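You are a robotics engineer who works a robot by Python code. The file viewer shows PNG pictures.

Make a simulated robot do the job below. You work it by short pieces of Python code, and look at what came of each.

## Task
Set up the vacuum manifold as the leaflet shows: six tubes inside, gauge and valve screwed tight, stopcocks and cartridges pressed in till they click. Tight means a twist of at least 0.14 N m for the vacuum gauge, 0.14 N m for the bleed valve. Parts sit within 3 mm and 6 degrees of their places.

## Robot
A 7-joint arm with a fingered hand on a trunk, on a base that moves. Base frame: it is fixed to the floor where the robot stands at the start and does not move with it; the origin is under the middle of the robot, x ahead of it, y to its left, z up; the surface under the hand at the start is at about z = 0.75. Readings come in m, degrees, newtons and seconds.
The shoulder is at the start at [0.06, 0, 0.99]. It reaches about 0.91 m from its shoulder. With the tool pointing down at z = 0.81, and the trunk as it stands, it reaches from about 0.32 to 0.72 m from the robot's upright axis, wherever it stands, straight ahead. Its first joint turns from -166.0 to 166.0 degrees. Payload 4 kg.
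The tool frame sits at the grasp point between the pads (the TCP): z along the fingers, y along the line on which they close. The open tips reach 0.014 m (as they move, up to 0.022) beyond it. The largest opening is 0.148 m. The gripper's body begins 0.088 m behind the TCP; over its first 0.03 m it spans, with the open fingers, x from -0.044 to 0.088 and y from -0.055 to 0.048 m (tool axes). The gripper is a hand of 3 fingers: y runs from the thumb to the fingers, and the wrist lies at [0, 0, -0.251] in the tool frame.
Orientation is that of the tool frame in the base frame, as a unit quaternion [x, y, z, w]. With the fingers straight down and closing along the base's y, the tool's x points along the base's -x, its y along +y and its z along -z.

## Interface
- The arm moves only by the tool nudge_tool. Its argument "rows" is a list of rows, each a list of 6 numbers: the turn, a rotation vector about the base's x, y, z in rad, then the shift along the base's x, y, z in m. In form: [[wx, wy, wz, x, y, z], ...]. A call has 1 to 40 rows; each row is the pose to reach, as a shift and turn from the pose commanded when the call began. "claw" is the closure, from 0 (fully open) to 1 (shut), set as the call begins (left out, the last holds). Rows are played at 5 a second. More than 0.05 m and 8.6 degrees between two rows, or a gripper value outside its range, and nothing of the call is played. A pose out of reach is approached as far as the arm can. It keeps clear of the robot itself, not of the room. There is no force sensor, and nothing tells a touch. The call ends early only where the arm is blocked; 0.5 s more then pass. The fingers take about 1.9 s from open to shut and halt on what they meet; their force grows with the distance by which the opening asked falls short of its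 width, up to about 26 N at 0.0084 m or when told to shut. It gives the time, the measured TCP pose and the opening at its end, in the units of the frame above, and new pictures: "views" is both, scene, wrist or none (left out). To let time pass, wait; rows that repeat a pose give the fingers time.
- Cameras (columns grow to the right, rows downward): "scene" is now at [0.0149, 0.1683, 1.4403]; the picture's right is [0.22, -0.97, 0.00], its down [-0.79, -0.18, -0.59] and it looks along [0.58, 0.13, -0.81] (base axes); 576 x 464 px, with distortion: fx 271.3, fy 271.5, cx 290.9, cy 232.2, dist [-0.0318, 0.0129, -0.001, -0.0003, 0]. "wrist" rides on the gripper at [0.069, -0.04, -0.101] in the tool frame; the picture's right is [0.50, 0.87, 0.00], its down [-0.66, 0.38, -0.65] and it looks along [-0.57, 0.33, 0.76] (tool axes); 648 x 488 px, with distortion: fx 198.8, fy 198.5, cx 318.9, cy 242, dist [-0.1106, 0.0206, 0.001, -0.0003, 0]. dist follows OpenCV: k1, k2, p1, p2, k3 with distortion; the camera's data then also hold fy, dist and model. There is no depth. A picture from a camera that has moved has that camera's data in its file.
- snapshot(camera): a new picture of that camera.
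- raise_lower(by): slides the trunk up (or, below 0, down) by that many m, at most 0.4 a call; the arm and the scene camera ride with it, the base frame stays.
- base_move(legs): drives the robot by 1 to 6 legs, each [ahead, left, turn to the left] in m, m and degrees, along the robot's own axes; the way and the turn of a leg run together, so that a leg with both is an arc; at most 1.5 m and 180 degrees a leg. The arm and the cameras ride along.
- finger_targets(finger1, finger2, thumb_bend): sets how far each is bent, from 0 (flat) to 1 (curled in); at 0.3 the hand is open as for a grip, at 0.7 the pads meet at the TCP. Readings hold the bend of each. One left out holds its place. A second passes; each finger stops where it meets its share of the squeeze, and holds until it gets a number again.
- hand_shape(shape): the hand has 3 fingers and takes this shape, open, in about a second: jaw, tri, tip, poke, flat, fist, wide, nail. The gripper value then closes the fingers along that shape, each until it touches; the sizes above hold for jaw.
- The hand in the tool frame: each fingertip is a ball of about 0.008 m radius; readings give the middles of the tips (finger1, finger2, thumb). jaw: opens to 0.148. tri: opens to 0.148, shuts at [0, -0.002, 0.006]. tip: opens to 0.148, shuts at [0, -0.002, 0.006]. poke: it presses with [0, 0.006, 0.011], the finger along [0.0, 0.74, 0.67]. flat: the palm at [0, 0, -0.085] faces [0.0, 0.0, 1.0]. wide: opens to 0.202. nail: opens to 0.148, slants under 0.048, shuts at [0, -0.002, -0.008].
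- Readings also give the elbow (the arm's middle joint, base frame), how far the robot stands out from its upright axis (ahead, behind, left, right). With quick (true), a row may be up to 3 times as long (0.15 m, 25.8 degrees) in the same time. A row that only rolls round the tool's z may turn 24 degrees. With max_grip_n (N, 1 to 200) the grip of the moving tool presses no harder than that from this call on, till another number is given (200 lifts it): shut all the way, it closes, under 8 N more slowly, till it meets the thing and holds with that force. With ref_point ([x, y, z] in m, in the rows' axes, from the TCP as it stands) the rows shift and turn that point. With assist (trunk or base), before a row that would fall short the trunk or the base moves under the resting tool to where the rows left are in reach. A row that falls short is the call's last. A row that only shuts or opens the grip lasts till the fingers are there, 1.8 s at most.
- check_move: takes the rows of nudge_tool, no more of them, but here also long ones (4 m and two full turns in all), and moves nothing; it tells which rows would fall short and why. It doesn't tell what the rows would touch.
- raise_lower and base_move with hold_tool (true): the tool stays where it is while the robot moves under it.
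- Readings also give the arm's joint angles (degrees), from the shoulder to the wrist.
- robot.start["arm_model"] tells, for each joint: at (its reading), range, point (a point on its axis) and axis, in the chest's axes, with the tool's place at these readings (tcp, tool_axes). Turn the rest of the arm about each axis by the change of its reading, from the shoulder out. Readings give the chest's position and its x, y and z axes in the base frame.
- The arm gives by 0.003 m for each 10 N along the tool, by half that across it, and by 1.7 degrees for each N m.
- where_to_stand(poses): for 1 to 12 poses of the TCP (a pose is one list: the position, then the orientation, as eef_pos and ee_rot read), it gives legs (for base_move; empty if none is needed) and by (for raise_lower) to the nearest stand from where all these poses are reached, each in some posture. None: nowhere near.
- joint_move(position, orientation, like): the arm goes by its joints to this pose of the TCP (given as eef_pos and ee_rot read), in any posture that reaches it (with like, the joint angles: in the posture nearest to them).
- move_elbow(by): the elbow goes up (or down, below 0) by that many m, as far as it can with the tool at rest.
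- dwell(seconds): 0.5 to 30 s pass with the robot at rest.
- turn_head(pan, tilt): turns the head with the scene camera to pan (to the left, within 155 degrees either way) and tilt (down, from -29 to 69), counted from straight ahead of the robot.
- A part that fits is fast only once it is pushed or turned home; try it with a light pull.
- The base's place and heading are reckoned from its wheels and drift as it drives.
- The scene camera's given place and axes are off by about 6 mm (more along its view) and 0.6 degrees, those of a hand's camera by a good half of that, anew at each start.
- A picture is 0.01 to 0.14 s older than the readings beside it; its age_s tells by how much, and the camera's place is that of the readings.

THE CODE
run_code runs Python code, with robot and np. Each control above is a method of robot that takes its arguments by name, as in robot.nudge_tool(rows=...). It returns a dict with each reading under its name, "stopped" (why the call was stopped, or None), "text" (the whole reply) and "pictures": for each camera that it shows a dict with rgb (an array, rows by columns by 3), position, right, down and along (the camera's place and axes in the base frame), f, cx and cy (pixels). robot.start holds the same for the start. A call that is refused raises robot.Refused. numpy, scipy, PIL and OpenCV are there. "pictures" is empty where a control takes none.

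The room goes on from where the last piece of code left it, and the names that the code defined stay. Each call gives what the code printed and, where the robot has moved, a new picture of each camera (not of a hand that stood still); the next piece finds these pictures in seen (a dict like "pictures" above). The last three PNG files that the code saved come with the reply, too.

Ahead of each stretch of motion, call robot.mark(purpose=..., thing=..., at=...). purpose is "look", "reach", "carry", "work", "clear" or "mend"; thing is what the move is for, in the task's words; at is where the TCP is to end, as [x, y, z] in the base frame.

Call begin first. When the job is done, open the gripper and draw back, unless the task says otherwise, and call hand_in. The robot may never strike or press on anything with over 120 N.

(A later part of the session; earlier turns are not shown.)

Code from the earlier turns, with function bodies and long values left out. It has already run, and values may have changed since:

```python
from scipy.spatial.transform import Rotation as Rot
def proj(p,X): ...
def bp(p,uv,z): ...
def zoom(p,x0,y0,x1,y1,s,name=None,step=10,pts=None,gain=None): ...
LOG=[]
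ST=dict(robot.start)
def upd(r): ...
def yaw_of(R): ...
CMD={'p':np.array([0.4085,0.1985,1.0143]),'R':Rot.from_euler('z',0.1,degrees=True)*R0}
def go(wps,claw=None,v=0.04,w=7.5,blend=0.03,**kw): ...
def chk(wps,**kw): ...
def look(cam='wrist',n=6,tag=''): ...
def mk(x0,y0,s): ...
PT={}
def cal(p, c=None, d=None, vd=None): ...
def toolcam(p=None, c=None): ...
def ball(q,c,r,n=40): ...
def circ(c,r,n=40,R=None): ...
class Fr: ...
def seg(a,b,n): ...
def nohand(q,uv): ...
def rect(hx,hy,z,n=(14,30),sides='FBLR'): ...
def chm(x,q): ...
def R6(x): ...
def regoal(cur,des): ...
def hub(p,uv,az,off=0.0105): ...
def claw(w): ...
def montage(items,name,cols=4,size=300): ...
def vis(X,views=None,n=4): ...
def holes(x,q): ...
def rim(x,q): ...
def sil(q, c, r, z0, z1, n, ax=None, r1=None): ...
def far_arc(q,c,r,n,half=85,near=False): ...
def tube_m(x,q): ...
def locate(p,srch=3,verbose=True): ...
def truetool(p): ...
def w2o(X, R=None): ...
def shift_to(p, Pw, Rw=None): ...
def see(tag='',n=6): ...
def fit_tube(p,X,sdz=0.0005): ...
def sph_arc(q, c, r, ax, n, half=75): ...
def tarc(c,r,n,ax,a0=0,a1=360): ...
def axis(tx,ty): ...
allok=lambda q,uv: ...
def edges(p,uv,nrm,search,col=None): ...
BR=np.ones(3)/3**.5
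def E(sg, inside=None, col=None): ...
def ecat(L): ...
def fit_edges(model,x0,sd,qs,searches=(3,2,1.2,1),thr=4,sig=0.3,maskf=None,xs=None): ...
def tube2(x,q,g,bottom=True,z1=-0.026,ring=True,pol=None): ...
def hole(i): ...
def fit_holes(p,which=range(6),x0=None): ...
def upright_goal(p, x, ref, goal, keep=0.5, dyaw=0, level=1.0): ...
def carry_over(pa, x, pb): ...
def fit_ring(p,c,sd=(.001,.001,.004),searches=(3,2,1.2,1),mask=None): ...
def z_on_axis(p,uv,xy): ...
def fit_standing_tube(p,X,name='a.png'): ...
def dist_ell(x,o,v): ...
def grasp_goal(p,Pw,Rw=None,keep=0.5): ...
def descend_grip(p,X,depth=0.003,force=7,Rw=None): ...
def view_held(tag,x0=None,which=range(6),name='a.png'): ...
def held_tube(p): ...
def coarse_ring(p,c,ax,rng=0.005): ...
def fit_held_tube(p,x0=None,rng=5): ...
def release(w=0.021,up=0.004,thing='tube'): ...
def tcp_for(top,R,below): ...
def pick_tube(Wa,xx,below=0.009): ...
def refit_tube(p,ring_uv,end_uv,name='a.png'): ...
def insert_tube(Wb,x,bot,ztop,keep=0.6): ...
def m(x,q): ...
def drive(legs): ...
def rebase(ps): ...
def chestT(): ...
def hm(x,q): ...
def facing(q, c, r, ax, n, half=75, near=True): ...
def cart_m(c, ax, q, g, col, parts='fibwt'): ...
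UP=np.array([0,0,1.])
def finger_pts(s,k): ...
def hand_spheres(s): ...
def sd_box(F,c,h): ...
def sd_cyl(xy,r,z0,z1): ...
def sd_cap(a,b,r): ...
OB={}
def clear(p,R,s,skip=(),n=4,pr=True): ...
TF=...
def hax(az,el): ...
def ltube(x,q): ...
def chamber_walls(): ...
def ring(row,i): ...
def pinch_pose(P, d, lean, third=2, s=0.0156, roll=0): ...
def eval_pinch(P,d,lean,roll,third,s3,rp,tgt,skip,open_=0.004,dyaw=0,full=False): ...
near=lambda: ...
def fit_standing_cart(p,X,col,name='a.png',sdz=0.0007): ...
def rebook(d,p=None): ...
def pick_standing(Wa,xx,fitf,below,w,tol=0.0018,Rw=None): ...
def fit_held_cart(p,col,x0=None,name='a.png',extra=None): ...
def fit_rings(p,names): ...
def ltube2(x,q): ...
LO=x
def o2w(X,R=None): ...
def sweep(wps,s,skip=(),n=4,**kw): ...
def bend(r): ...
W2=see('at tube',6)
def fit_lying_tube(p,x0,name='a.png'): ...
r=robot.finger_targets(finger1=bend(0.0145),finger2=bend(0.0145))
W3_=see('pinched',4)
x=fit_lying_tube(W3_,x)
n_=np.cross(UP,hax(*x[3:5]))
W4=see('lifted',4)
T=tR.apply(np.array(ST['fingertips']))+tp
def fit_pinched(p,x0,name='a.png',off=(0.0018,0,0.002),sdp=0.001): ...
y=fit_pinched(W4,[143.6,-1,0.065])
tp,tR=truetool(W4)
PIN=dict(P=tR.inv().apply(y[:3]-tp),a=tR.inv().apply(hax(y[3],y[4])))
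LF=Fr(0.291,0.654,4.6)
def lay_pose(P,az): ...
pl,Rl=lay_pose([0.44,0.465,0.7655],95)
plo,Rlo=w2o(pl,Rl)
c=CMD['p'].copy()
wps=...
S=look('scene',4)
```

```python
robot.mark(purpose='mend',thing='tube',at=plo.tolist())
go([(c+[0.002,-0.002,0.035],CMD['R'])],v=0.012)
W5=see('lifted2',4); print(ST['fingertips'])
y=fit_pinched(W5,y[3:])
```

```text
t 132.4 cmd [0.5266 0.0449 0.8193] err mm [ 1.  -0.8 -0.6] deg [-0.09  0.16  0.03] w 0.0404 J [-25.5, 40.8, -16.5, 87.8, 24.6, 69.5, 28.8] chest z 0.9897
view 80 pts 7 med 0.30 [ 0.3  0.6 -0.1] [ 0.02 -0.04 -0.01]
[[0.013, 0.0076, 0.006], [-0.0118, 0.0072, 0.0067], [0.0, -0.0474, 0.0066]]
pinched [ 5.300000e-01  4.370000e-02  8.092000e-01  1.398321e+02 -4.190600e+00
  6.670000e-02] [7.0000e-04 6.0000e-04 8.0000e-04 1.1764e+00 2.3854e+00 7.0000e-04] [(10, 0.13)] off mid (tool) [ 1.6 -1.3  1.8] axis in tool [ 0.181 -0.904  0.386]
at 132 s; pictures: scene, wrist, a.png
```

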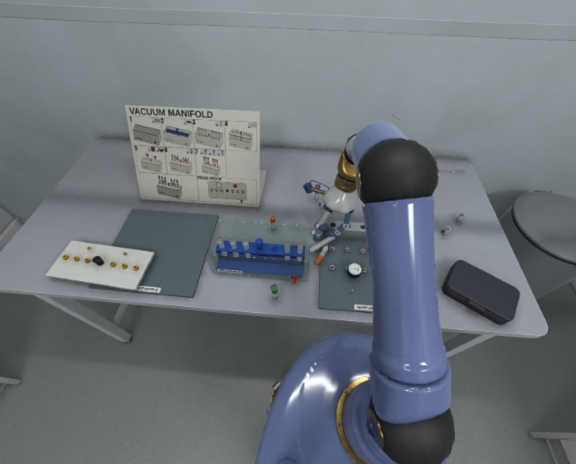

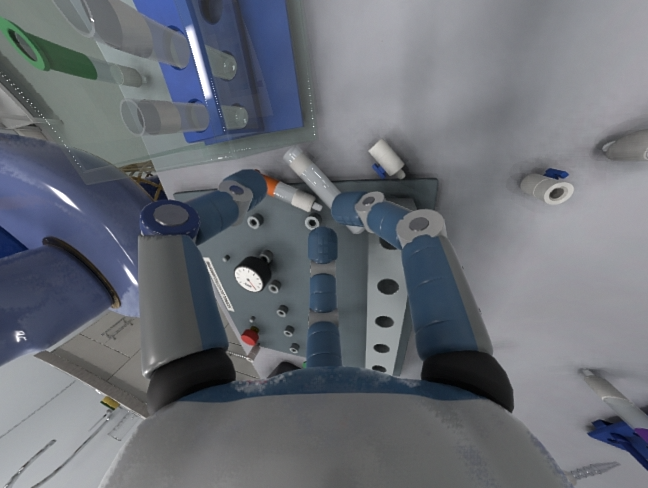

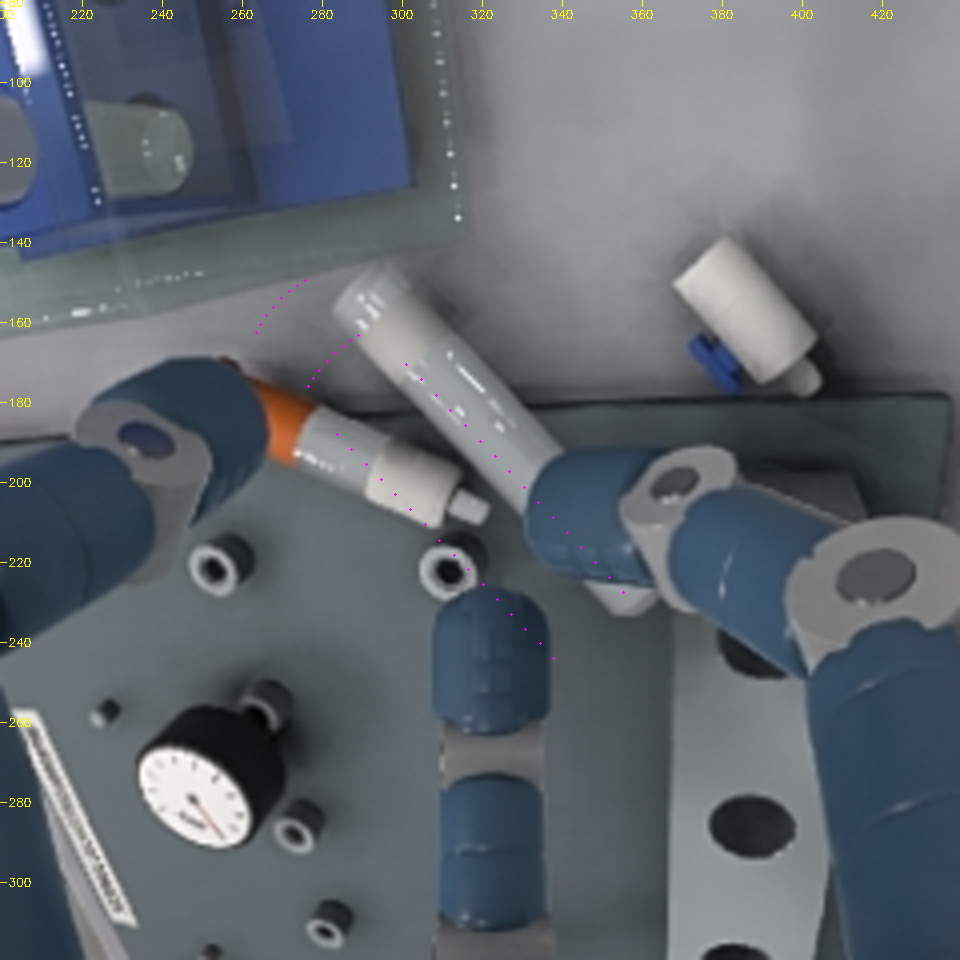

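```python
q=cal(W5); m_=mk(200,80,4)
A=bp(q,np.array([m_(360,287),m_(628,590)]),0.7669); print(A)
az=np.degrees(np.arctan2(*(A[0]-A[1])[[1,0]]))
LT=fit_lying_tube(W5,np.r_[A[0],az,0])[:5]; am=hax(*LT[3:5])
S=look('scene',4); locate(S)
OB['t6']=sd_cap(LT[:3]-am*0.004,LT[:3]-am*0.086,0.008)
ends=np.r_[tarc(LT[:3],0.008,24,am)[0],tarc(LT[:3]-am*0.09,0.008,24,am)[0]]
print('gap to chamber',OB['chamber'](ends).min(),'block',OB['block'](ends).min())
zoom(W5,240,120,420,260,5,'a.png',20,pts=proj(q,np.r_[ltube2(np.r_[LT,0.0106,0.0224],q)[0],ends]))
for l in (0.052,0.056,0.06,0.064):
  for lean,dy in ((19,0),(19,5),(22,0),(15,5)):
    out,p,R=eval_pinch(LT[:3]-am*l,am,lean,0,2,0.046,0.008,'t6',['tray','table'],0.002,dy,True); print(l,lean,dy,out[:4])
```

```text
[[0.48282956 0.07961973 0.7669    ]
 [0.54417607 0.01996748 0.7669    ]]
lying [ 4.822000e-01  7.990000e-02  7.669000e-01  1.373609e+02 -5.900000e-03
  1.050000e-02  2.250000e-02] [(21, 0.06)]
view 81 pts 45 med 0.10 [-0.1  0.   0.3] [0.02 0.   0.02]
gap to chamber 0.0016140441017163144 block 0.0021084736701710433
0.052 19 0 [(-6.63, 'orange2tip', 'f2tip'), (-5.22, 'ringB1', 'f2tip'), (-4.07, 'chamber', 'thmid'), (-2.13, 'block', 'f1mid')]
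0.052 19 5 [(-5.33, 'orange2tip', 'f2tip'), (-4.08, 'ringB1', 'f2tip'), (-1.12, 'chamber', 'thmid'), (1.76, 'block', 'f1mid')]
0.052 22 0 [(-6.66, 'orange2tip', 'f2tip'), (-5.52, 'ringB1', 'f2tip'), (-3.77, 'block', 'f1mid'), (-0.99, 'chamber', 'thmid')]
0.052 15 5 [(-5.29, 'orange2tip', 'f2tip'), (-4.77, 'chamber', 'thmid'), (-4.04, 'ringB1', 'f2tip'), (-1.38, 't6', 'thtip')]
0.056 19 0 [(-4.86, 'block', 'f1mid'), (-3.74, 'ringB1', 'f2tip'), (-2.92, 'orange2tip', 'f2tip'), (-0.95, 'chamber', 'thmid')]
0.056 19 5 [(-2.37, 'ringB1', 'f2tip'), (-1.46, 'orange2tip', 'f2tip'), (-1.19, 'block', 'f1mid'), (1.57, 't6', 'thtip')]
0.056 22 0 [(-6.66, 'block', 'f1mid'), (-3.7, 'ringB1', 'f2tip'), (-2.96, 'orange2tip', 'f2tip'), (2.13, 'chamber', 'thmid')]
0.056 15 5 [(-2.45, 'ringB1', 'f2tip'), (-1.86, 't6', 'thtip'), (-1.65, 'chamber', 'thmid'), (-1.42, 'orange2tip', 'f2tip')]
0.06 19 0 [(-7.82, 'block', 'f1mid'), (-1.48, 'ringB1', 'f2tip'), (0.98, 'orange2tip', 'f2tip'), (1.01, 't6', 'thtip')]
0.06 19 5 [(-4.03, 'block', 'f1mid'), (0.16, 'ringB1', 'f2tip'), (1.57, 't6', 'thtip'), (2.48, 'orange2tip', 'f2tip')]
0.06 22 0 [(-8.84, 'block', 'f1mid'), (-1.41, 'ringB1', 'f2tip'), (0.94, 'orange2tip', 'f2tip'), (3.65, 't6', 'thtip')]
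0.06 15 5 [(-2.69, 'block', 'f1mid'), (-1.86, 't6', 'thtip'), (0.05, 'ringB1', 'f2tip'), (1.46, 'chamber', 'thmid')]
0.064 19 0 [(-10.93, 'block', 'f1mid'), (1.01, 't6', 'thtip'), (1.44, 'ringB1', 'f2tip'), (4.93, 'orange2tip', 'f2tip')]
0.064 19 5 [(-7.13, 'block', 'f1mid'), (1.57, 't6', 'thtip'), (3.11, 'ringB1', 'f2tip'), (6.45, 'orange2tip', 'f2tip')]
0.064 22 0 [(-11.95, 'block', 'f1mid'), (1.53, 'ringB1', 'f2tip'), (3.65, 't6', 'thtip'), (4.89, 'orange2tip', 'f2tip')]
0.064 15 5 [(-5.8, 'block', 'f1mid'), (-1.86, 't6', 'thtip'), (3.08, 'ringB1', 'f2tip'), (4.57, 'chamber', 'thmid')]
at 132 s; pictures: a.png
```

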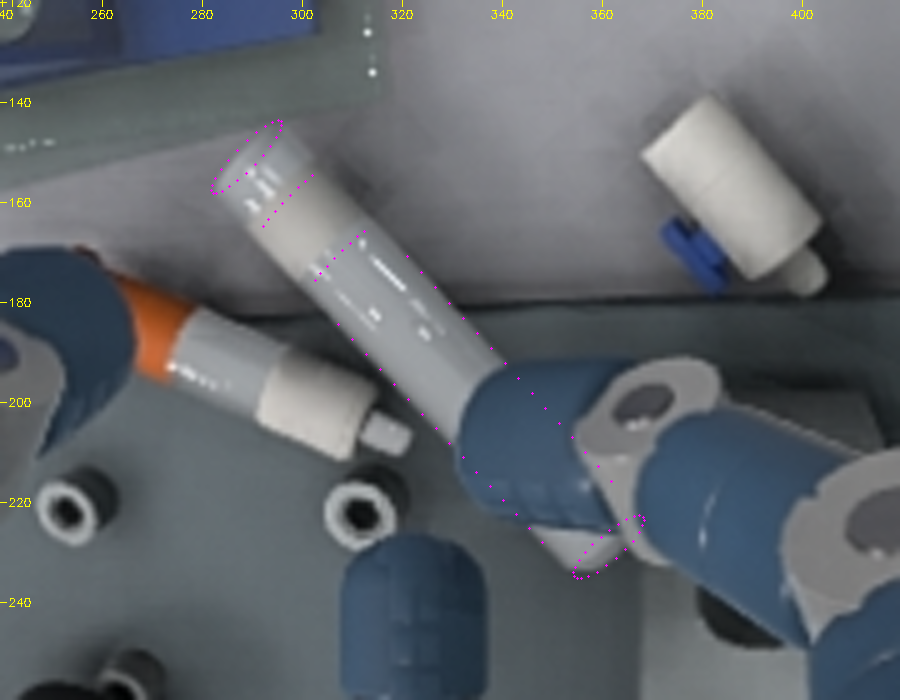

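```python
res=[]
for l in np.arange(0.054,0.0701,0.002):
  for lean in (12,15,18,21):
    for dy in (4,7,10,13,16):
      for s3 in (0.04,0.046,0.052,0.06):
        out,p,R=eval_pinch(LT[:3]-am*l,am,lean,0,2,s3,0.008,'t6',['tray','table','lmat','lid','leaflet','o1','p1','g1','g2','gauge']+[k for k in OB if k.startswith('ring') and k not in('ringB1','ringB2')],0.0015,dy,True); res.append((out[0][0],round(l,3),lean,dy,s3,out[:4]))
for dy in (4,7,10,13,16):
    print(*sorted([r for r in res if r[3]==dy],key=lambda r:-r[0])[:3],sep='\n')
print(ring('B',1),TF.w([0.119,0.02,0]),TF.l(np.array([[0.56,0.05,0.79]])))
print(OB['block'].__closure__[1].cell_contents,OB['block'].__closure__[2].cell_contents)
F=TF; c_,h_=OB['block'].__closure__[1].cell_contents,OB['block'].__closure__[2].cell_contents
bx=np.concatenate([F.w(s[0]+[c_[0],c_[1],0]) for s in rect(h_[0],h_[1],0.7943,(14,120))])
zoom(W2,240,150,470,330,4,'a.png',20,pts=proj(cal(W2),np.r_[bx,circ(ring('B',1),0.007)]))
```

```text
(-1.97, np.float64(0.058), 15, 4, 0.052, [(-1.97, 'block', 'f1mid'), (-1.78, 'chamber', 'thmid'), (-1.41, 'ringB1', 'f2tip'), (-0.13, 'orange2tip', 'f2tip')])
(-2.11, np.float64(0.058), 15, 4, 0.046, [(-2.11, 't6', 'thtip'), (-1.97, 'block', 'f1mid'), (-1.41, 'ringB1', 'f2tip'), (-0.77, 'chamber', 'thmid')])
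(-2.42, np.float64(0.056), 18, 4, 0.04, [(-2.42, 'ringB1', 'f2tip'), (-2.14, 'orange2tip', 'f2tip'), (-1.48, 'block', 'f1mid'), (-1.39, 't6', 'thtip')])
(-0.49, np.float64(0.058), 15, 7, 0.052, [(-0.49, 'ringB1', 'f2tip'), (0.19, 'block', 'f1mid'), (0.32, 'chamber', 'thmid'), (0.74, 'orange2tip', 'f2tip')])
(-0.78, np.float64(0.058), 18, 7, 0.04, [(-0.78, 'block', 'f1mid'), (-0.73, 't6', 'thtip'), (-0.41, 'ringB1', 'f2tip'), (0.71, 'orange2tip', 'f2tip')])
(-0.78, np.float64(0.058), 18, 7, 0.046, [(-0.78, 'block', 'f1mid'), (-0.41, 'ringB1', 'f2tip'), (0.71, 'orange2tip', 'f2tip'), (1.25, 't6', 'thtip')])
(0.94, np.float64(0.06), 12, 10, 0.06, [(0.94, 'chamber', 'thmid'), (1.73, 'ringB1', 'f2tip'), (1.77, 'block', 'f1mid'), (3.63, 'orange2tip', 'f2tip')])
(0.77, np.float64(0.06), 15, 10, 0.052, [(0.77, 'block', 'f1mid'), (1.84, 'ringB1', 'f2tip'), (1.96, 't6', 'thtip'), (3.6, 'orange2tip', 'f2tip')])
(0.77, np.float64(0.06), 15, 10, 0.06, [(0.77, 'block', 'f1mid'), (1.77, 'chamber', 'thtip'), (1.84, 'ringB1', 'f2tip'), (3.6, 'orange2tip', 'f2tip')])
(2.86, np.float64(0.06), 15, 13, 0.052, [(2.86, 'block', 'f1mid'), (2.88, 'ringB1', 'f2tip'), (3.71, 't6', 'thtip'), (4.46, 'orange2tip', 'f2tip')])
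(2.86, np.float64(0.06), 15, 13, 0.06, [(2.86, 'block', 'f1mid'), (2.88, 'ringB1', 'f2tip'), (4.41, 'chamber', 'thtip'), (4.46, 'orange2tip', 'f2tip')])
(2.76, np.float64(0.06), 12, 13, 0.06, [(2.76, 'ringB1', 'f2tip'), (3.28, 'block', 'f1tip'), (3.45, 'chamber', 'thmid'), (4.48, 'orange2tip', 'f2tip')])
(3.67, np.float64(0.06), 12, 16, 0.052, [(3.67, 'ringB1', 'f2tip'), (3.86, 't6', 'thtip'), (4.69, 'block', 'f1tip'), (5.33, 'orange2tip', 'f2tip')])
(3.67, np.float64(0.06), 12, 16, 0.06, [(3.67, 'ringB1', 'f2tip'), (4.69, 'block', 'f1tip'), (5.33, 'orange2tip', 'f2tip'), (6.06, 'chamber', 'thmid')])
(3.65, np.float64(0.06), 15, 16, 0.052, [(3.65, 'ringB1', 'f2tip'), (4.29, 'block', 'f1tip'), (5.3, 'orange2tip', 'f2tip'), (5.7, 't6', 'thtip')])
[0.50221377 0.01870301 0.769     ] [0.55272329 0.04635783 0.        ] [[0.12672975 0.02254302 0.79      ]]
[0.1355, -0.115, 0.76] [0.0165, 0.134, 0.0343]
at 132 s; pictures: a.png
```

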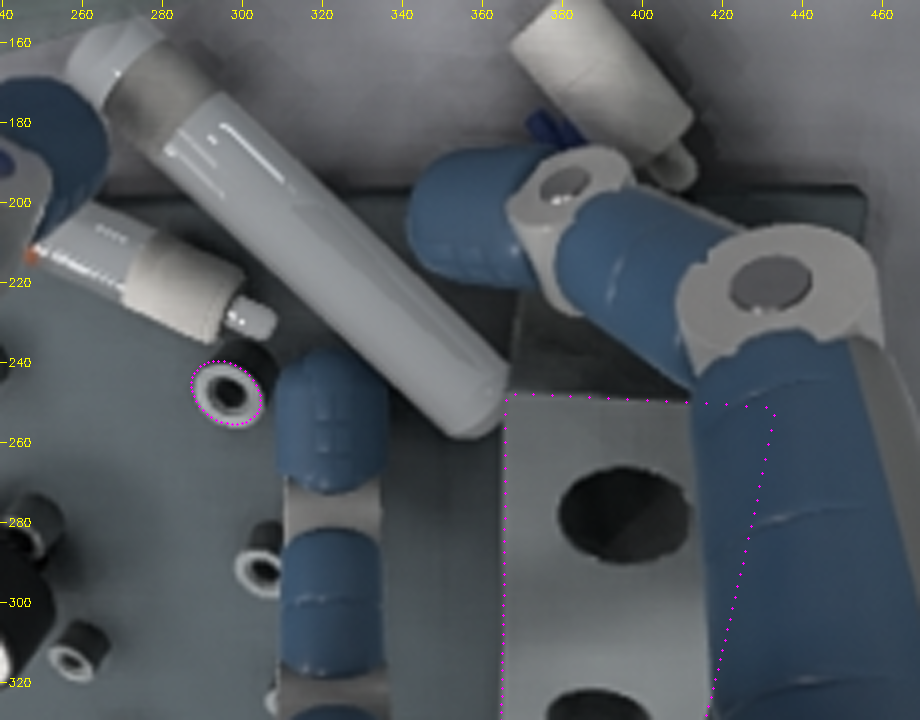

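```python
out,Pp,Rp=eval_pinch(LT[:3]-am*0.060,am,15,0,2,0.052,0.009,'t6',[],0.001,12.5,True); print(out[:7])
Tz=(Rp.apply(np.array([finger_pts(0.021,k)[0] for k in(0,1)]))+Pp); print(Tz)
Pp=Pp+[0,0,0.7662-Tz[:,2].mean()]
pc,R=grasp_goal(W5,Pp,Rp,keep=0.5)
robot.mark(purpose='mend',thing='tube',at=pc.tolist())
r=robot.finger_targets(finger1=bend(0.021),finger2=bend(0.021),thumb_bend=bend(0.052)); upd(r); print(r['fingertips'])
wps=[(pc+[0,0,0.022],R),(pc+[0,0,0.012],R,0.006)]
sweep(wps,[0.021,0.021,0.052])
go(wps,v=0.012,blend=0.004)
def tube_rel(p,x):
    tp,tR=truetool(p); T=tR.apply(np.array(p['tips']))+tp; a=hax(*x[3:5]); n_=np.cross(UP,a); print('true',tp.round(4),'tips lateral',((T-x[:3])@n_*1000).round(1),'along',((T-x[:3])@a*1000).round(1),'z',T[:,2].round(4))
W=see('hover tube 2',6); x=fit_lying_tube(W,LT); tube_rel(W,x); print(Pp)
zoom(W,200,80,440,320,4,'a.png',20,pts=proj(cal(W),ltube2(x,cal(W))[0]))
```

```text
[(2.21, 'ringB1', 'f2tip'), (2.4, 'tray', 'f1tip'), (3.03, 'block', 'f1mid'), (3.61, 't6', 'thtip'), (4.19, 'orange2tip', 'f2tip'), (5.66, 'chamber', 'thmid'), (9.9, 'table', 'f1tip')]
[[0.53721638 0.05391272 0.76637619]
 [0.51895342 0.02245697 0.76637619]]
[[0.0183, 0.0105, 0.006], [-0.0185, 0.0107, 0.0062], [0.0, -0.0514, 0.0051]]
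[(3.7, 'block', 'f1tip', 0.67), (4.3, 't6', 'f2tip', 0.83), (5.3, 'chamber', 'thmid', 0.67), (5.4, 'ringB1', 'f2tip', 0.83)]
t 134.6 cmd [0.5215 0.0438 0.7867] err mm [ 1.3 -0.5  0.3] deg [ 0.    0.35 -0.12] w 0.0501 J [-27.3, 41.1, -16.7, 93.3, 24.4, 60.7, 28.8] chest z 0.9897
view 82 pts 8 med 0.23 [ 0.3  0.2 -0.6] [ 0.04 -0.04 -0.03]
lying [ 4.813000e-01  8.070000e-02  7.670000e-01  1.374014e+02 -4.250000e-02
  1.050000e-02  2.250000e-02] [(25, 0.12)]
true [0.5212 0.042  0.7865] tips lateral [-18.2  17.3  12.4] along [-60.  -67.3  -5.8] z [0.778  0.7783 0.7949]
[0.52061129 0.04252396 0.77451909]
at 135 s; pictures: scene, wrist, a.png
```

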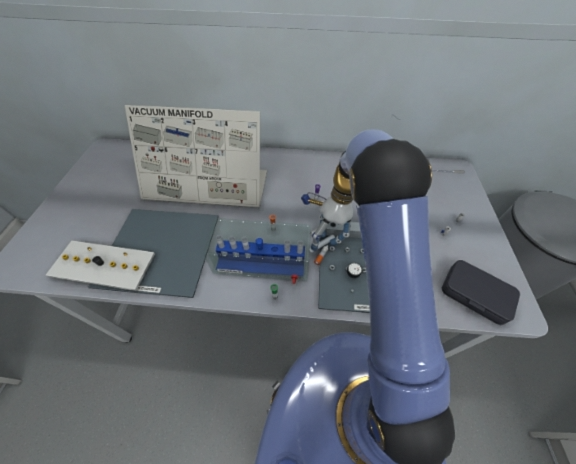

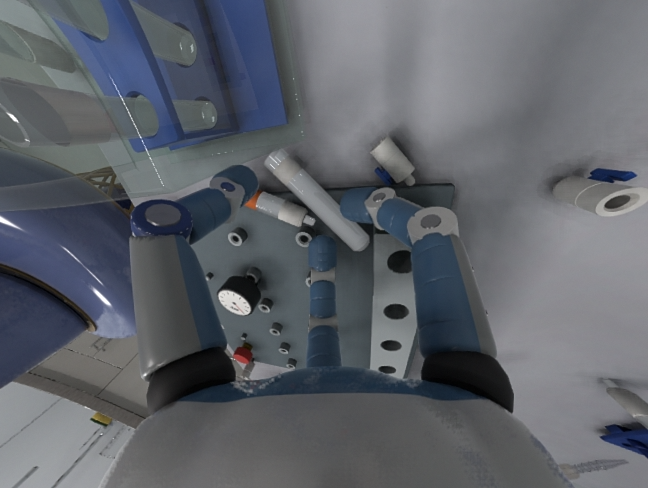

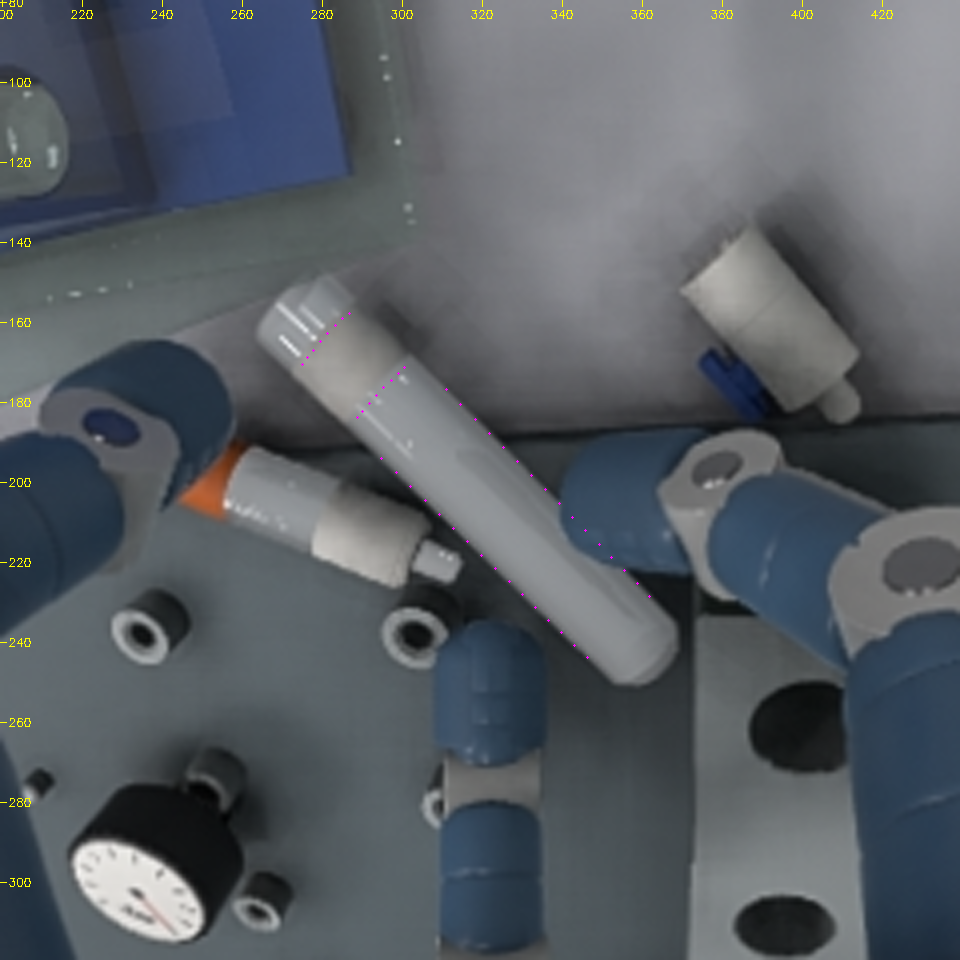

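```python
pc,R=grasp_goal(W,Pp+[-0.0003,0.0003,0],None,keep=0.85)
go([(pc,R)],v=0.005)
W2=see('at tube 2',6); x=fit_lying_tube(W2,LT); tube_rel(W2,x); print(Pp,ST['fingertips'])
zoom(W2,200,80,440,320,4,'a.png',20,pts=proj(cal(W2),ltube2(x,cal(W2))[0]))
```

```text
t 135.5 cmd [0.5208 0.0445 0.7746] err mm [ 1.2 -0.4  2.6] deg [ 0.07  0.23 -0.03] w 0.0501 J [-27.2, 42.0, -16.3, 93.7, 24.8, 59.3, 28.5] chest z 0.9897
view 83 pts 7 med 0.55 [ 0.8  0.  -0.8] [ 0.04 -0.04 -0.04]
lying [ 4.818000e-01  8.020000e-02  7.670000e-01  1.374386e+02 -8.400000e-02
  1.050000e-02  2.250000e-02] [(25, 0.11)]
true [0.5201 0.0433 0.7764] tips lateral [-18.5  17.   12.2] along [-57.7 -64.9  -3.4] z [0.7678 0.7681 0.7847]
[0.52061129 0.04252396 0.77451909] [[0.0183, 0.0105, 0.006], [-0.0179, 0.0099, 0.0059], [0.0, -0.0514, 0.0051]]
at 135 s; pictures: scene, wrist, a.png
```

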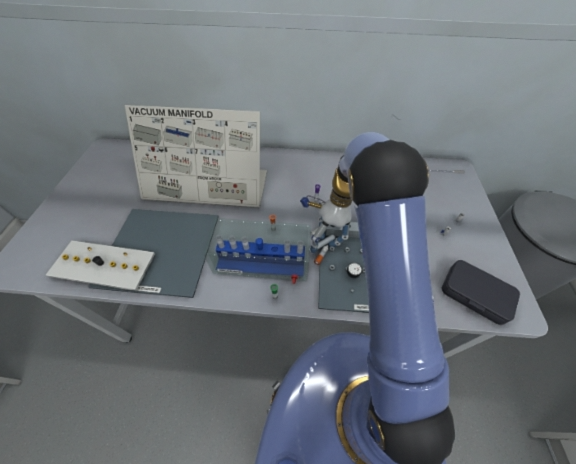

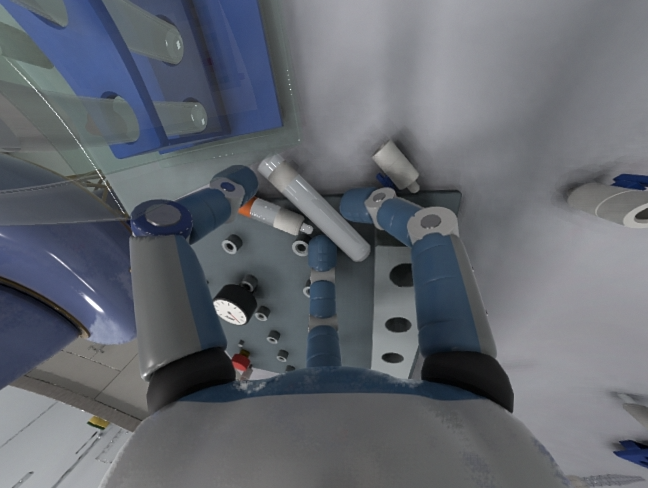

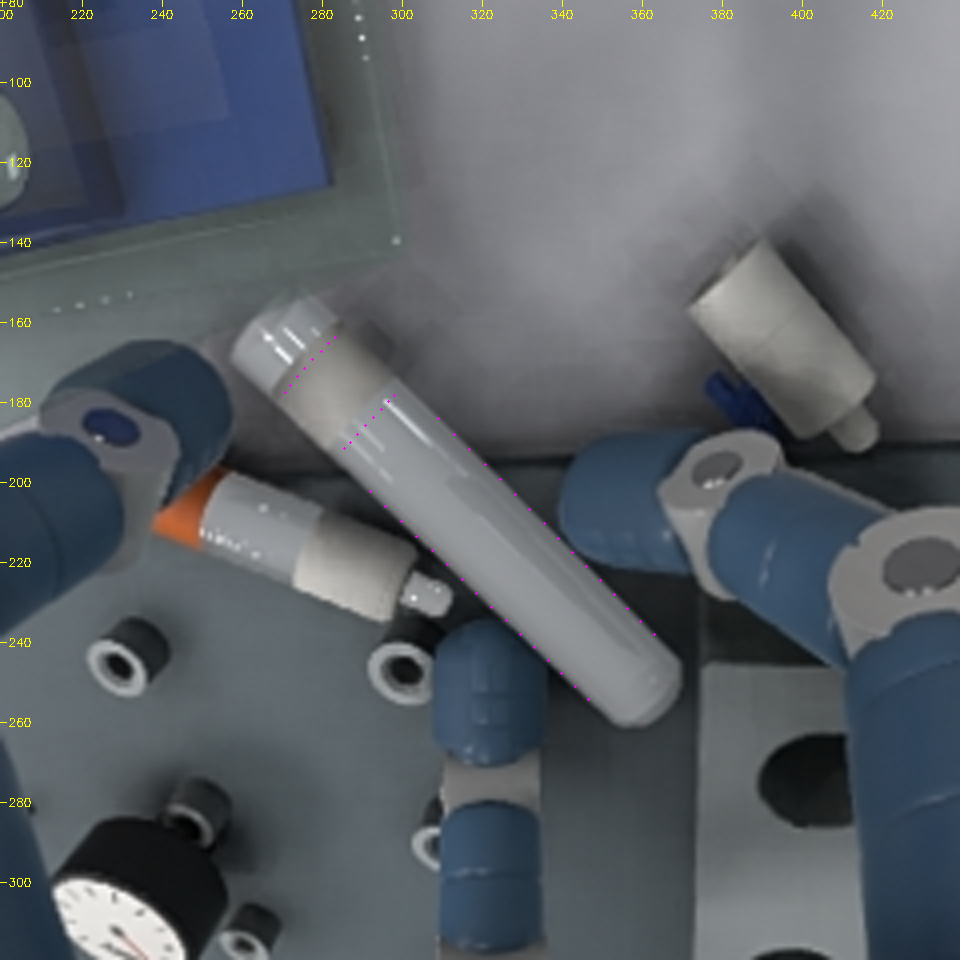

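```python
tp,tR=truetool(W2); clear(tp,tR,[0.021,0.021,0.052],n=7)
ids=[80,81,82,83]
qs=[cal(LOG[i]) for i in ids]
x,sd,st=fit_edges(ltube2,np.r_[LT,0.0105,0.0225],[.002,.002,.003,2,2,.0005,.0005],qs,searches=(2,1.2,1),maskf=nohand,thr=3); print(x.round(4),sd.round(4),st)
def ltube3(x,q):
    ax=hax(x[3],x[4]); c=np.array(x[:3]); return ecat([E(s,c-ax*0.05,BR) for s in sil(q,c,x[5],-0.083,-0.028,16,ax)])
x,sd,st=fit_edges(ltube3,np.r_[LT,0.008],[.002,.002,.003,2,.1,.001],qs,searches=(2,1.2,1),maskf=nohand,thr=3); print(x.round(4),sd.round(4),st)
# fingertip balls in the picture
qt=toolcam(W2); pts=np.concatenate([ball(qt,np.array(t),0.008,24) for t in W2['tips']])
zoom(W2,270,170,400,280,8,'a.png',20,pts=pts,gain=True)
print([(n,PT[n].round(4)) for n in PT if n.startswith('tray') or n.startswith('ring') or n.startswith('r')][:20])
```

```text
[(0.6, 't6', 'f2tip'), (1.0, 'tray', 'f1tip'), (1.9, 'ringB1', 'f2tip'), (3.5, 'orange2tip', 'f2tip'), (4.1, 'block', 'f1mid'), (4.7, 'chamber', 'thmid'), (8.5, 'table', 'f1tip')]
[ 4.816000e-01  7.960000e-02  7.657000e-01  1.382261e+02 -1.676600e+00
  1.010000e-02  2.290000e-02] [3.000e-04 3.000e-04 6.000e-04 3.040e-01 6.035e-01 4.000e-04 4.000e-04] [(21, 0.05), (38, 0.26), (26, 0.13), (25, 0.13)]
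[ 4.823000e-01  8.000000e-02  7.674000e-01  1.374784e+02 -1.460000e-02
  8.000000e-03] [0.0015 0.0014 0.0003 0.1308 0.0991 0.    ] [(13, 0.11), (30, 0.25), (19, 0.12), (19, 0.11)]
[('rh6', array([0.4807, 0.4341, 0.8131])), ('rh5', array([0.4755, 0.4685, 0.8133])), ('rh4', array([0.4709, 0.5032, 0.8137])), ('rh3', array([0.4586, 0.5823, 0.8138])), ('rh2', array([0.4539, 0.6168, 0.8137])), ('rh1', array([0.4484, 0.6513, 0.8131])), ('rbFR', array([0.4336, 0.4119, 0.7631])), ('rbFL', array([0.3967, 0.6589, 0.7647])), ('rbBR', array([0.5351, 0.4279, 0.7598])), ('ringA1', array([0.4382, 0.0094, 0.7687])), ('ringB1', array([0.5018, 0.0182, 0.7687])), ('ringB2', array([ 0.5092, -0.027 ,  0.769 ])), ('ringB3', array([ 0.5156, -0.0724,  0.7692])), ('ringB4', array([ 0.5222, -0.1175,  0.7694])), ('ringB6', array([ 0.5353, -0.2084,  0.7693])), ('ringA4', array([ 0.4582, -0.1274,  0.7691])), ('ringA6', array([ 0.4716, -0.2184,  0.7688])), ('rimBLo', array([0.463 , 0.3567, 0.8638]))]
at 135 s; pictures: a.png
```

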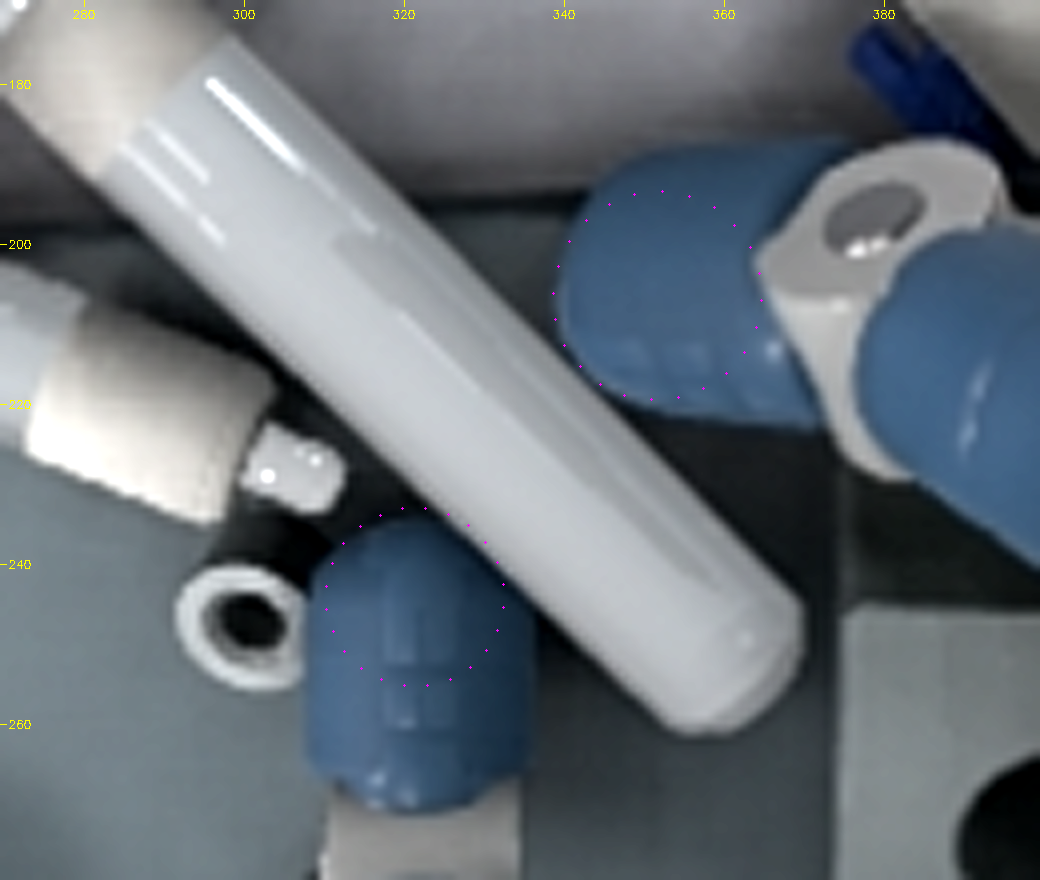

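```python
LT[2]=0.7674
r=robot.finger_targets(finger1=bend(0.0162),finger2=bend(0.0162)); upd(r); print(r['fingertips'],r['bend'])
W3_=see('pinched 2',6); x=fit_lying_tube(W3_,np.r_[LT[:3],140,0]); tube_rel(W3_,x)
qt=toolcam(W3_); pts=np.concatenate([ball(qt,np.array(t),0.008,24) for t in W3_['tips']])
zoom(W3_,240,130,410,280,6,'a.png',20,pts=np.r_[pts,proj(cal(W3_),ltube2(x,cal(W3_))[0])],gain=True)
```

```text
[[0.0108, 0.009, 0.0062], [-0.0181, 0.0109, 0.0058], [0.0, -0.0514, 0.0051]] [0.67, 0.63, 0.46]
view 84 pts 6 med 0.43 [ 0.9 -0.5 -0.9] [ 0.01 -0.05 -0.04]
lying [ 4.811000e-01  8.070000e-02  7.674000e-01  1.401557e+02 -7.600000e-03
  1.080000e-02  2.220000e-02] [(10, 0.28)]
true [0.5199 0.0436 0.7756] tips lateral [-8.2 20.  12.2] along [-58.7 -65.4  -3.3] z [0.7673 0.7672 0.784 ]
at 137 s; pictures: scene, wrist, a.png
```

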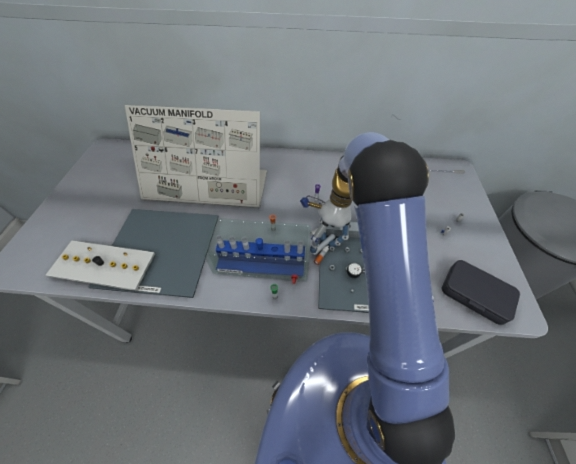

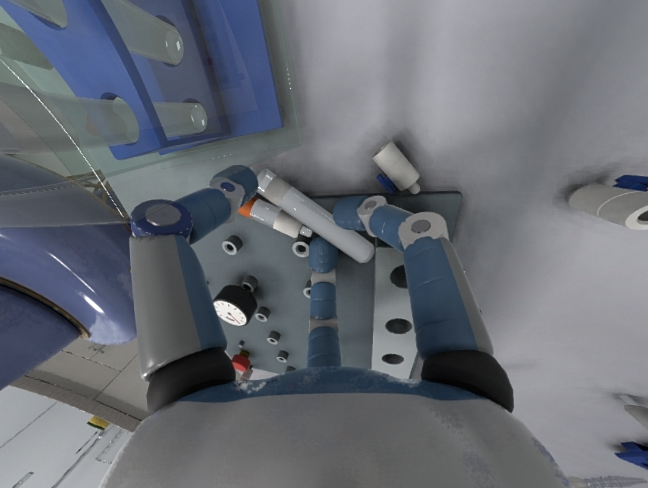

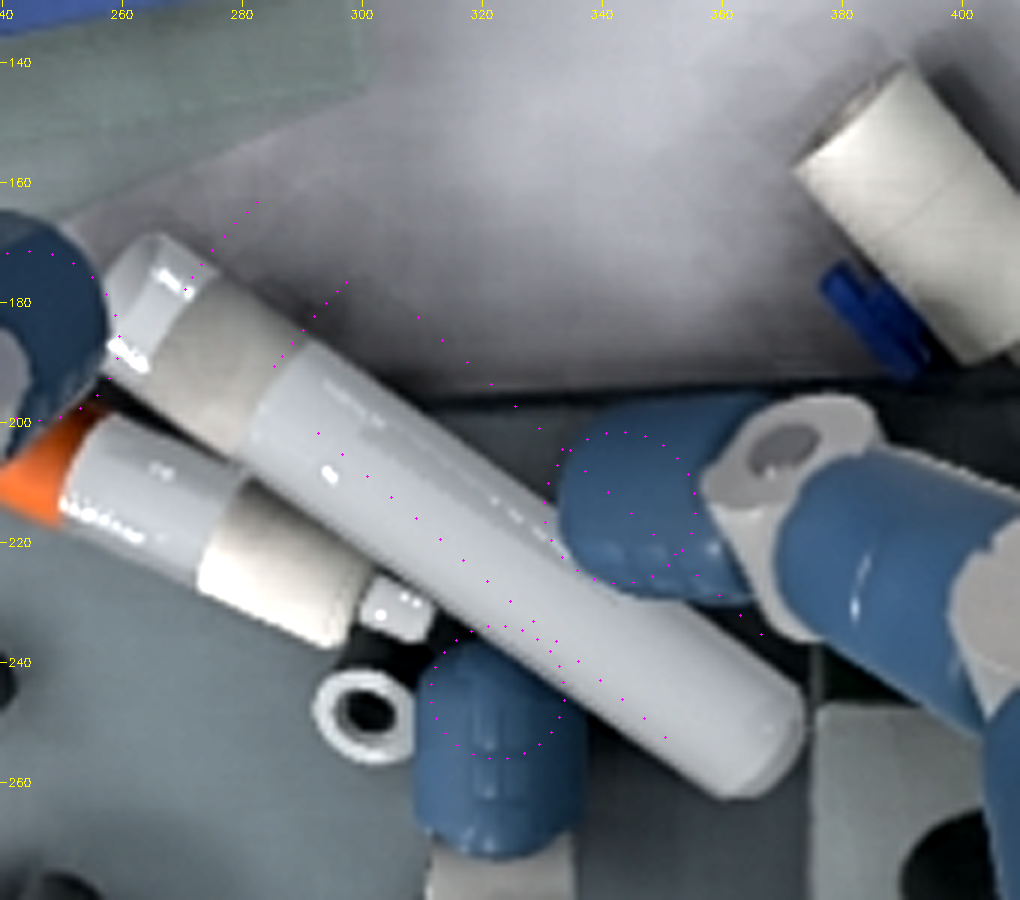

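```python
q=cal(W3_); m_=mk(240,130,6); A=bp(q,np.array([m_(125,290),m_(770,760)]),0.7674); az=np.degrees(np.arctan2(*(A[0]-A[1])[[1,0]]))
x=fit_lying_tube(W3_,np.r_[A[0],az,0]); tube_rel(W3_,x); LT=x[:5]; am=hax(*LT[3:5])
ends=np.r_[tarc(LT[:3],0.008,24,am)[0],tarc(LT[:3]-am*0.09,0.008,24,am)[0]]
print('gap to chamber',OB['chamber'](ends).min(),'block',OB['block'](ends).min())
tp,tR=truetool(W3_); T=tR.apply(np.array(W3_['tips']))+tp; M=(T[0]+T[1])/2; l=(LT[:3]-M)@am; print('l',l)
c=CMD['p'].copy()
robot.mark(purpose='mend',thing='tube',at=(c+[0,0,0.012]).tolist())
go([(c+[0,0,0.004],CMD['R']),(c+[-0.0015,0.0005,0.011],CMD['R'])],v=0.004,blend=0.001)
W4=see('lifted 2',6); print(ST['fingertips'],ST['bend'])
y=fit_pinched(W4,[LT[3],0,l],off=(0,0,0))
```

```text
lying [ 4.7540e-01  6.9600e-02  7.6740e-01  1.4705e+02 -1.8600e-02  1.0500e-02
  2.2500e-02] [(19, 0.11)]
true [0.5199 0.0436 0.7756] tips lateral [-13.5  15.3   0.1] along [-58.  -61.3  -0.5] z [0.7673 0.7672 0.784 ]
gap to chamber 0.009765743824468407 block 0.0002392629037498012
l 0.059655865317200525
t 137.8 cmd [0.5193 0.045  0.7856] err mm [-0.3 -0.1  0.5] deg [ 0.07  0.23 -0.03] w 0.0479 J [-27.5, 40.9, -16.5, 93.7, 24.5, 60.3, 29.2] chest z 0.9897
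view 85 pts 6 med 0.25 [-1.1  0.2 -0.6] [ 0.03 -0.03 -0.05]
[[0.0155, 0.009, 0.0057], [-0.0162, 0.0086, 0.006], [0.0, -0.0514, 0.0051]] [0.65, 0.64, 0.46]
pinched [ 5.255000e-01  4.100000e-02  7.782000e-01  1.424307e+02 -1.855700e+00
  5.910000e-02] [6.0000e-04 5.0000e-04 9.0000e-04 7.5690e-01 1.6101e+00 7.0000e-04] [(14, 0.24)] off mid (tool) [ 0.3  0.6 -0.1] axis in tool [ 0.128 -0.949  0.288]
at 138 s; pictures: scene, wrist, a.png
```

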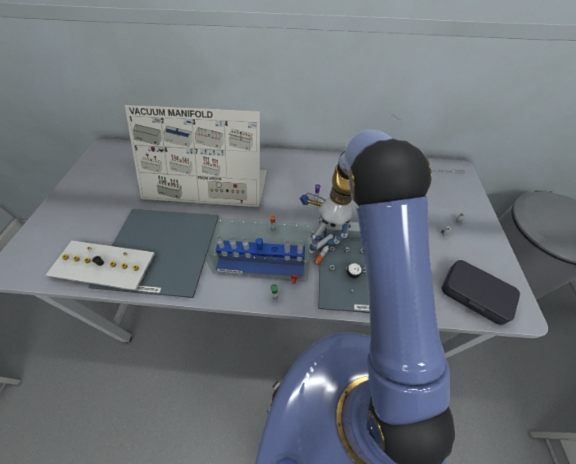

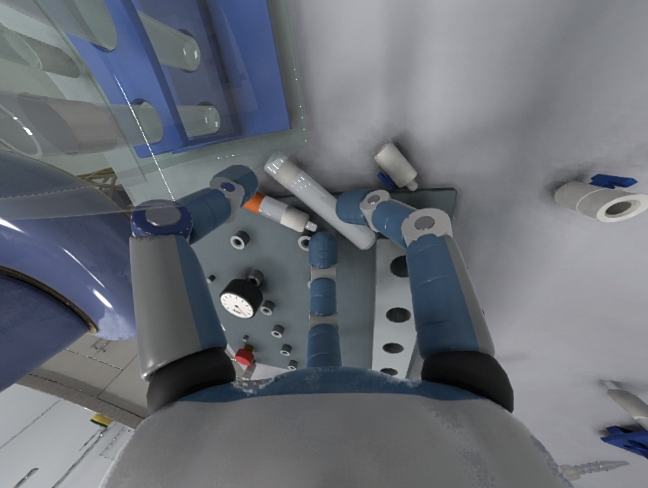

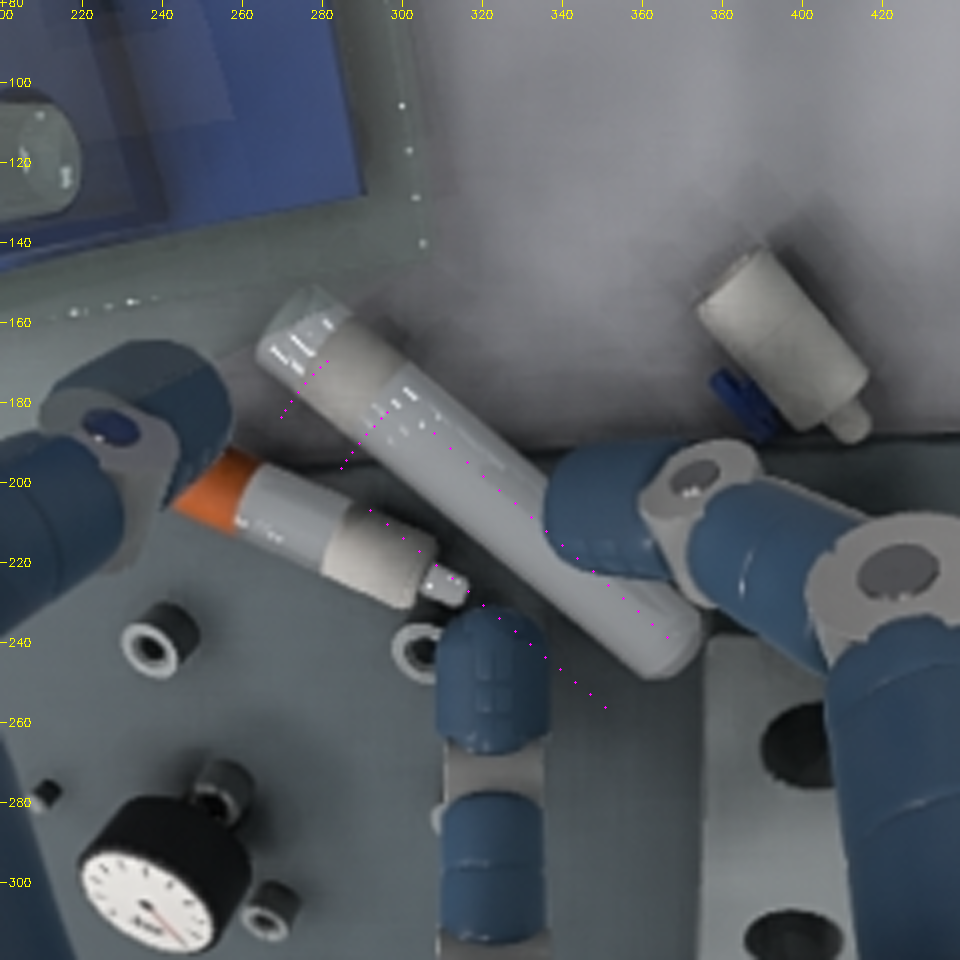

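```python
q=cal(W4); m_=mk(200,80,4); A=bp(q,np.array([m_(285,320),m_(680,655)]),0.7674); az=np.degrees(np.arctan2(*(A[0]-A[1])[[1,0]]))
x=fit_lying_tube(W4,np.r_[A[0],az,0]); tube_rel(W4,x); LT=x[:5]; am=hax(*LT[3:5])
ends=np.r_[tarc(LT[:3],0.008,24,am)[0],tarc(LT[:3]-am*0.09,0.008,24,am)[0]]
print('gap to chamber',OB['chamber'](ends).min(),'block',OB['block'](ends).min())
OB['t6']=sd_cap(LT[:3]-am*0.004,LT[:3]-am*0.086,0.008)
zoom(W4,240,130,410,280,6,'a.png',20,pts=proj(q,np.r_[ltube2(x,q)[0],ends,seg(LO[:3],LO[:3]-hax(*LO[3:5])*0.0695,14)[0]]))
for l in (0.054,0.057,0.06,0.063):
  for lean,dy in ((15,0),(15,3),(15,6),(18,3)):
    out,p,R=eval_pinch(LT[:3]-am*l,am,lean,0,2,0.052,0.009,'t6',['tray','table'],0.001,dy,True); print(l,lean,dy,out[:4],round(yaw_of(R),1))
print(yaw_of(truetool(W4)[1]))
```

```text
lying [ 4.789000e-01  8.040000e-02  7.674000e-01  1.425225e+02 -2.370000e-02
  1.040000e-02  2.260000e-02] [(33, 0.11)]
true [0.519  0.0449 0.7861] tips lateral [-12.5  19.   10.3] along [-58.6 -62.1  -2.8] z [0.7783 0.7781 0.7945]
gap to chamber 6.246471885104979e-05 block -0.00038044319117472303
0.054 15 0 [(-8.72, 'chamber', 'thmid'), (-6.86, 'orange2tip', 'f2tip'), (-1.95, 'ringB1', 'f2tip'), (1.2, 't6', 'thtip')] -127.5
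0.054 15 3 [(-6.56, 'chamber', 'thmid'), (-5.92, 'orange2tip', 'f2tip'), (-1.2, 'ringB1', 'f2tip'), (1.42, 't6', 'thtip')] -124.5
0.054 15 6 [(-4.98, 'orange2tip', 'f2tip'), (-4.28, 'chamber', 'thmid'), (-0.32, 'ringB1', 'f2tip'), (2.08, 't6', 'thtip')] -121.5
0.054 18 3 [(-5.96, 'orange2tip', 'f2tip'), (-3.95, 'chamber', 'thmid'), (-1.28, 'ringB1', 'f2tip'), (2.48, 'orange2', 'f2tip')] -124.5
0.057 15 0 [(-6.57, 'chamber', 'thmid'), (-3.91, 'orange2tip', 'f2tip'), (-0.68, 'ringB1', 'f2tip'), (0.0, 't6', 'thtip')] -127.5
0.057 15 3 [(-4.4, 'chamber', 'thmid'), (-2.96, 'orange2tip', 'f2tip'), (0.26, 't6', 'thtip'), (0.27, 'ringB1', 'f2tip')] -124.5
0.057 15 6 [(-2.13, 'chamber', 'thmid'), (-2.02, 'orange2tip', 'f2tip'), (1.0, 't6', 'thtip'), (1.07, 'ringB1', 'f2tip')] -121.5
0.057 18 3 [(-3.0, 'orange2tip', 'f2tip'), (-1.79, 'chamber', 'thmid'), (0.27, 'ringB1', 'f2tip'), (2.89, 't6', 'thtip')] -124.5
0.06 15 0 [(-4.41, 'chamber', 'thmid'), (-0.93, 'orange2tip', 'f2tip'), (-0.7, 't6', 'thtip'), (0.97, 'ringB1', 'f2tip')] -127.5
0.06 15 3 [(-2.25, 'chamber', 'thmid'), (-0.42, 't6', 'thtip'), (0.02, 'orange2tip', 'f2tip'), (1.8, 'ringB1', 'f2tip')] -124.5
0.06 15 6 [(0.03, 'chamber', 'thmid'), (0.39, 't6', 'thtip'), (0.96, 'orange2tip', 'f2tip'), (2.69, 'ringB1', 'f2tip')] -121.5
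0.06 18 3 [(-0.02, 'orange2tip', 'f2tip'), (0.36, 'chamber', 'thmid'), (1.86, 'ringB1', 'f2tip'), (2.44, 't6', 'thtip')] -124.5
0.063 15 0 [(-2.26, 'chamber', 'thmid'), (-0.87, 't6', 'thtip'), (0.27, 'block', 'f1mid'), (2.06, 'orange2tip', 'f2tip')] -127.5
0.063 15 3 [(-0.58, 't6', 'thtip'), (-0.09, 'chamber', 'thmid'), (2.42, 'block', 'f1mid'), (3.01, 'orange2tip', 'f2tip')] -124.5
0.063 15 6 [(0.27, 't6', 'thtip'), (2.19, 'chamber', 'thmid'), (3.95, 'orange2tip', 'f2tip'), (4.54, 'block', 'f1mid')] -121.5
0.063 18 3 [(1.45, 'block', 'f1mid'), (2.4, 't6', 'thtip'), (2.52, 'chamber', 'thmid'), (2.97, 'orange2tip', 'f2tip')] -124.5
-120.20084557066247
at 138 s; pictures: a.png
```

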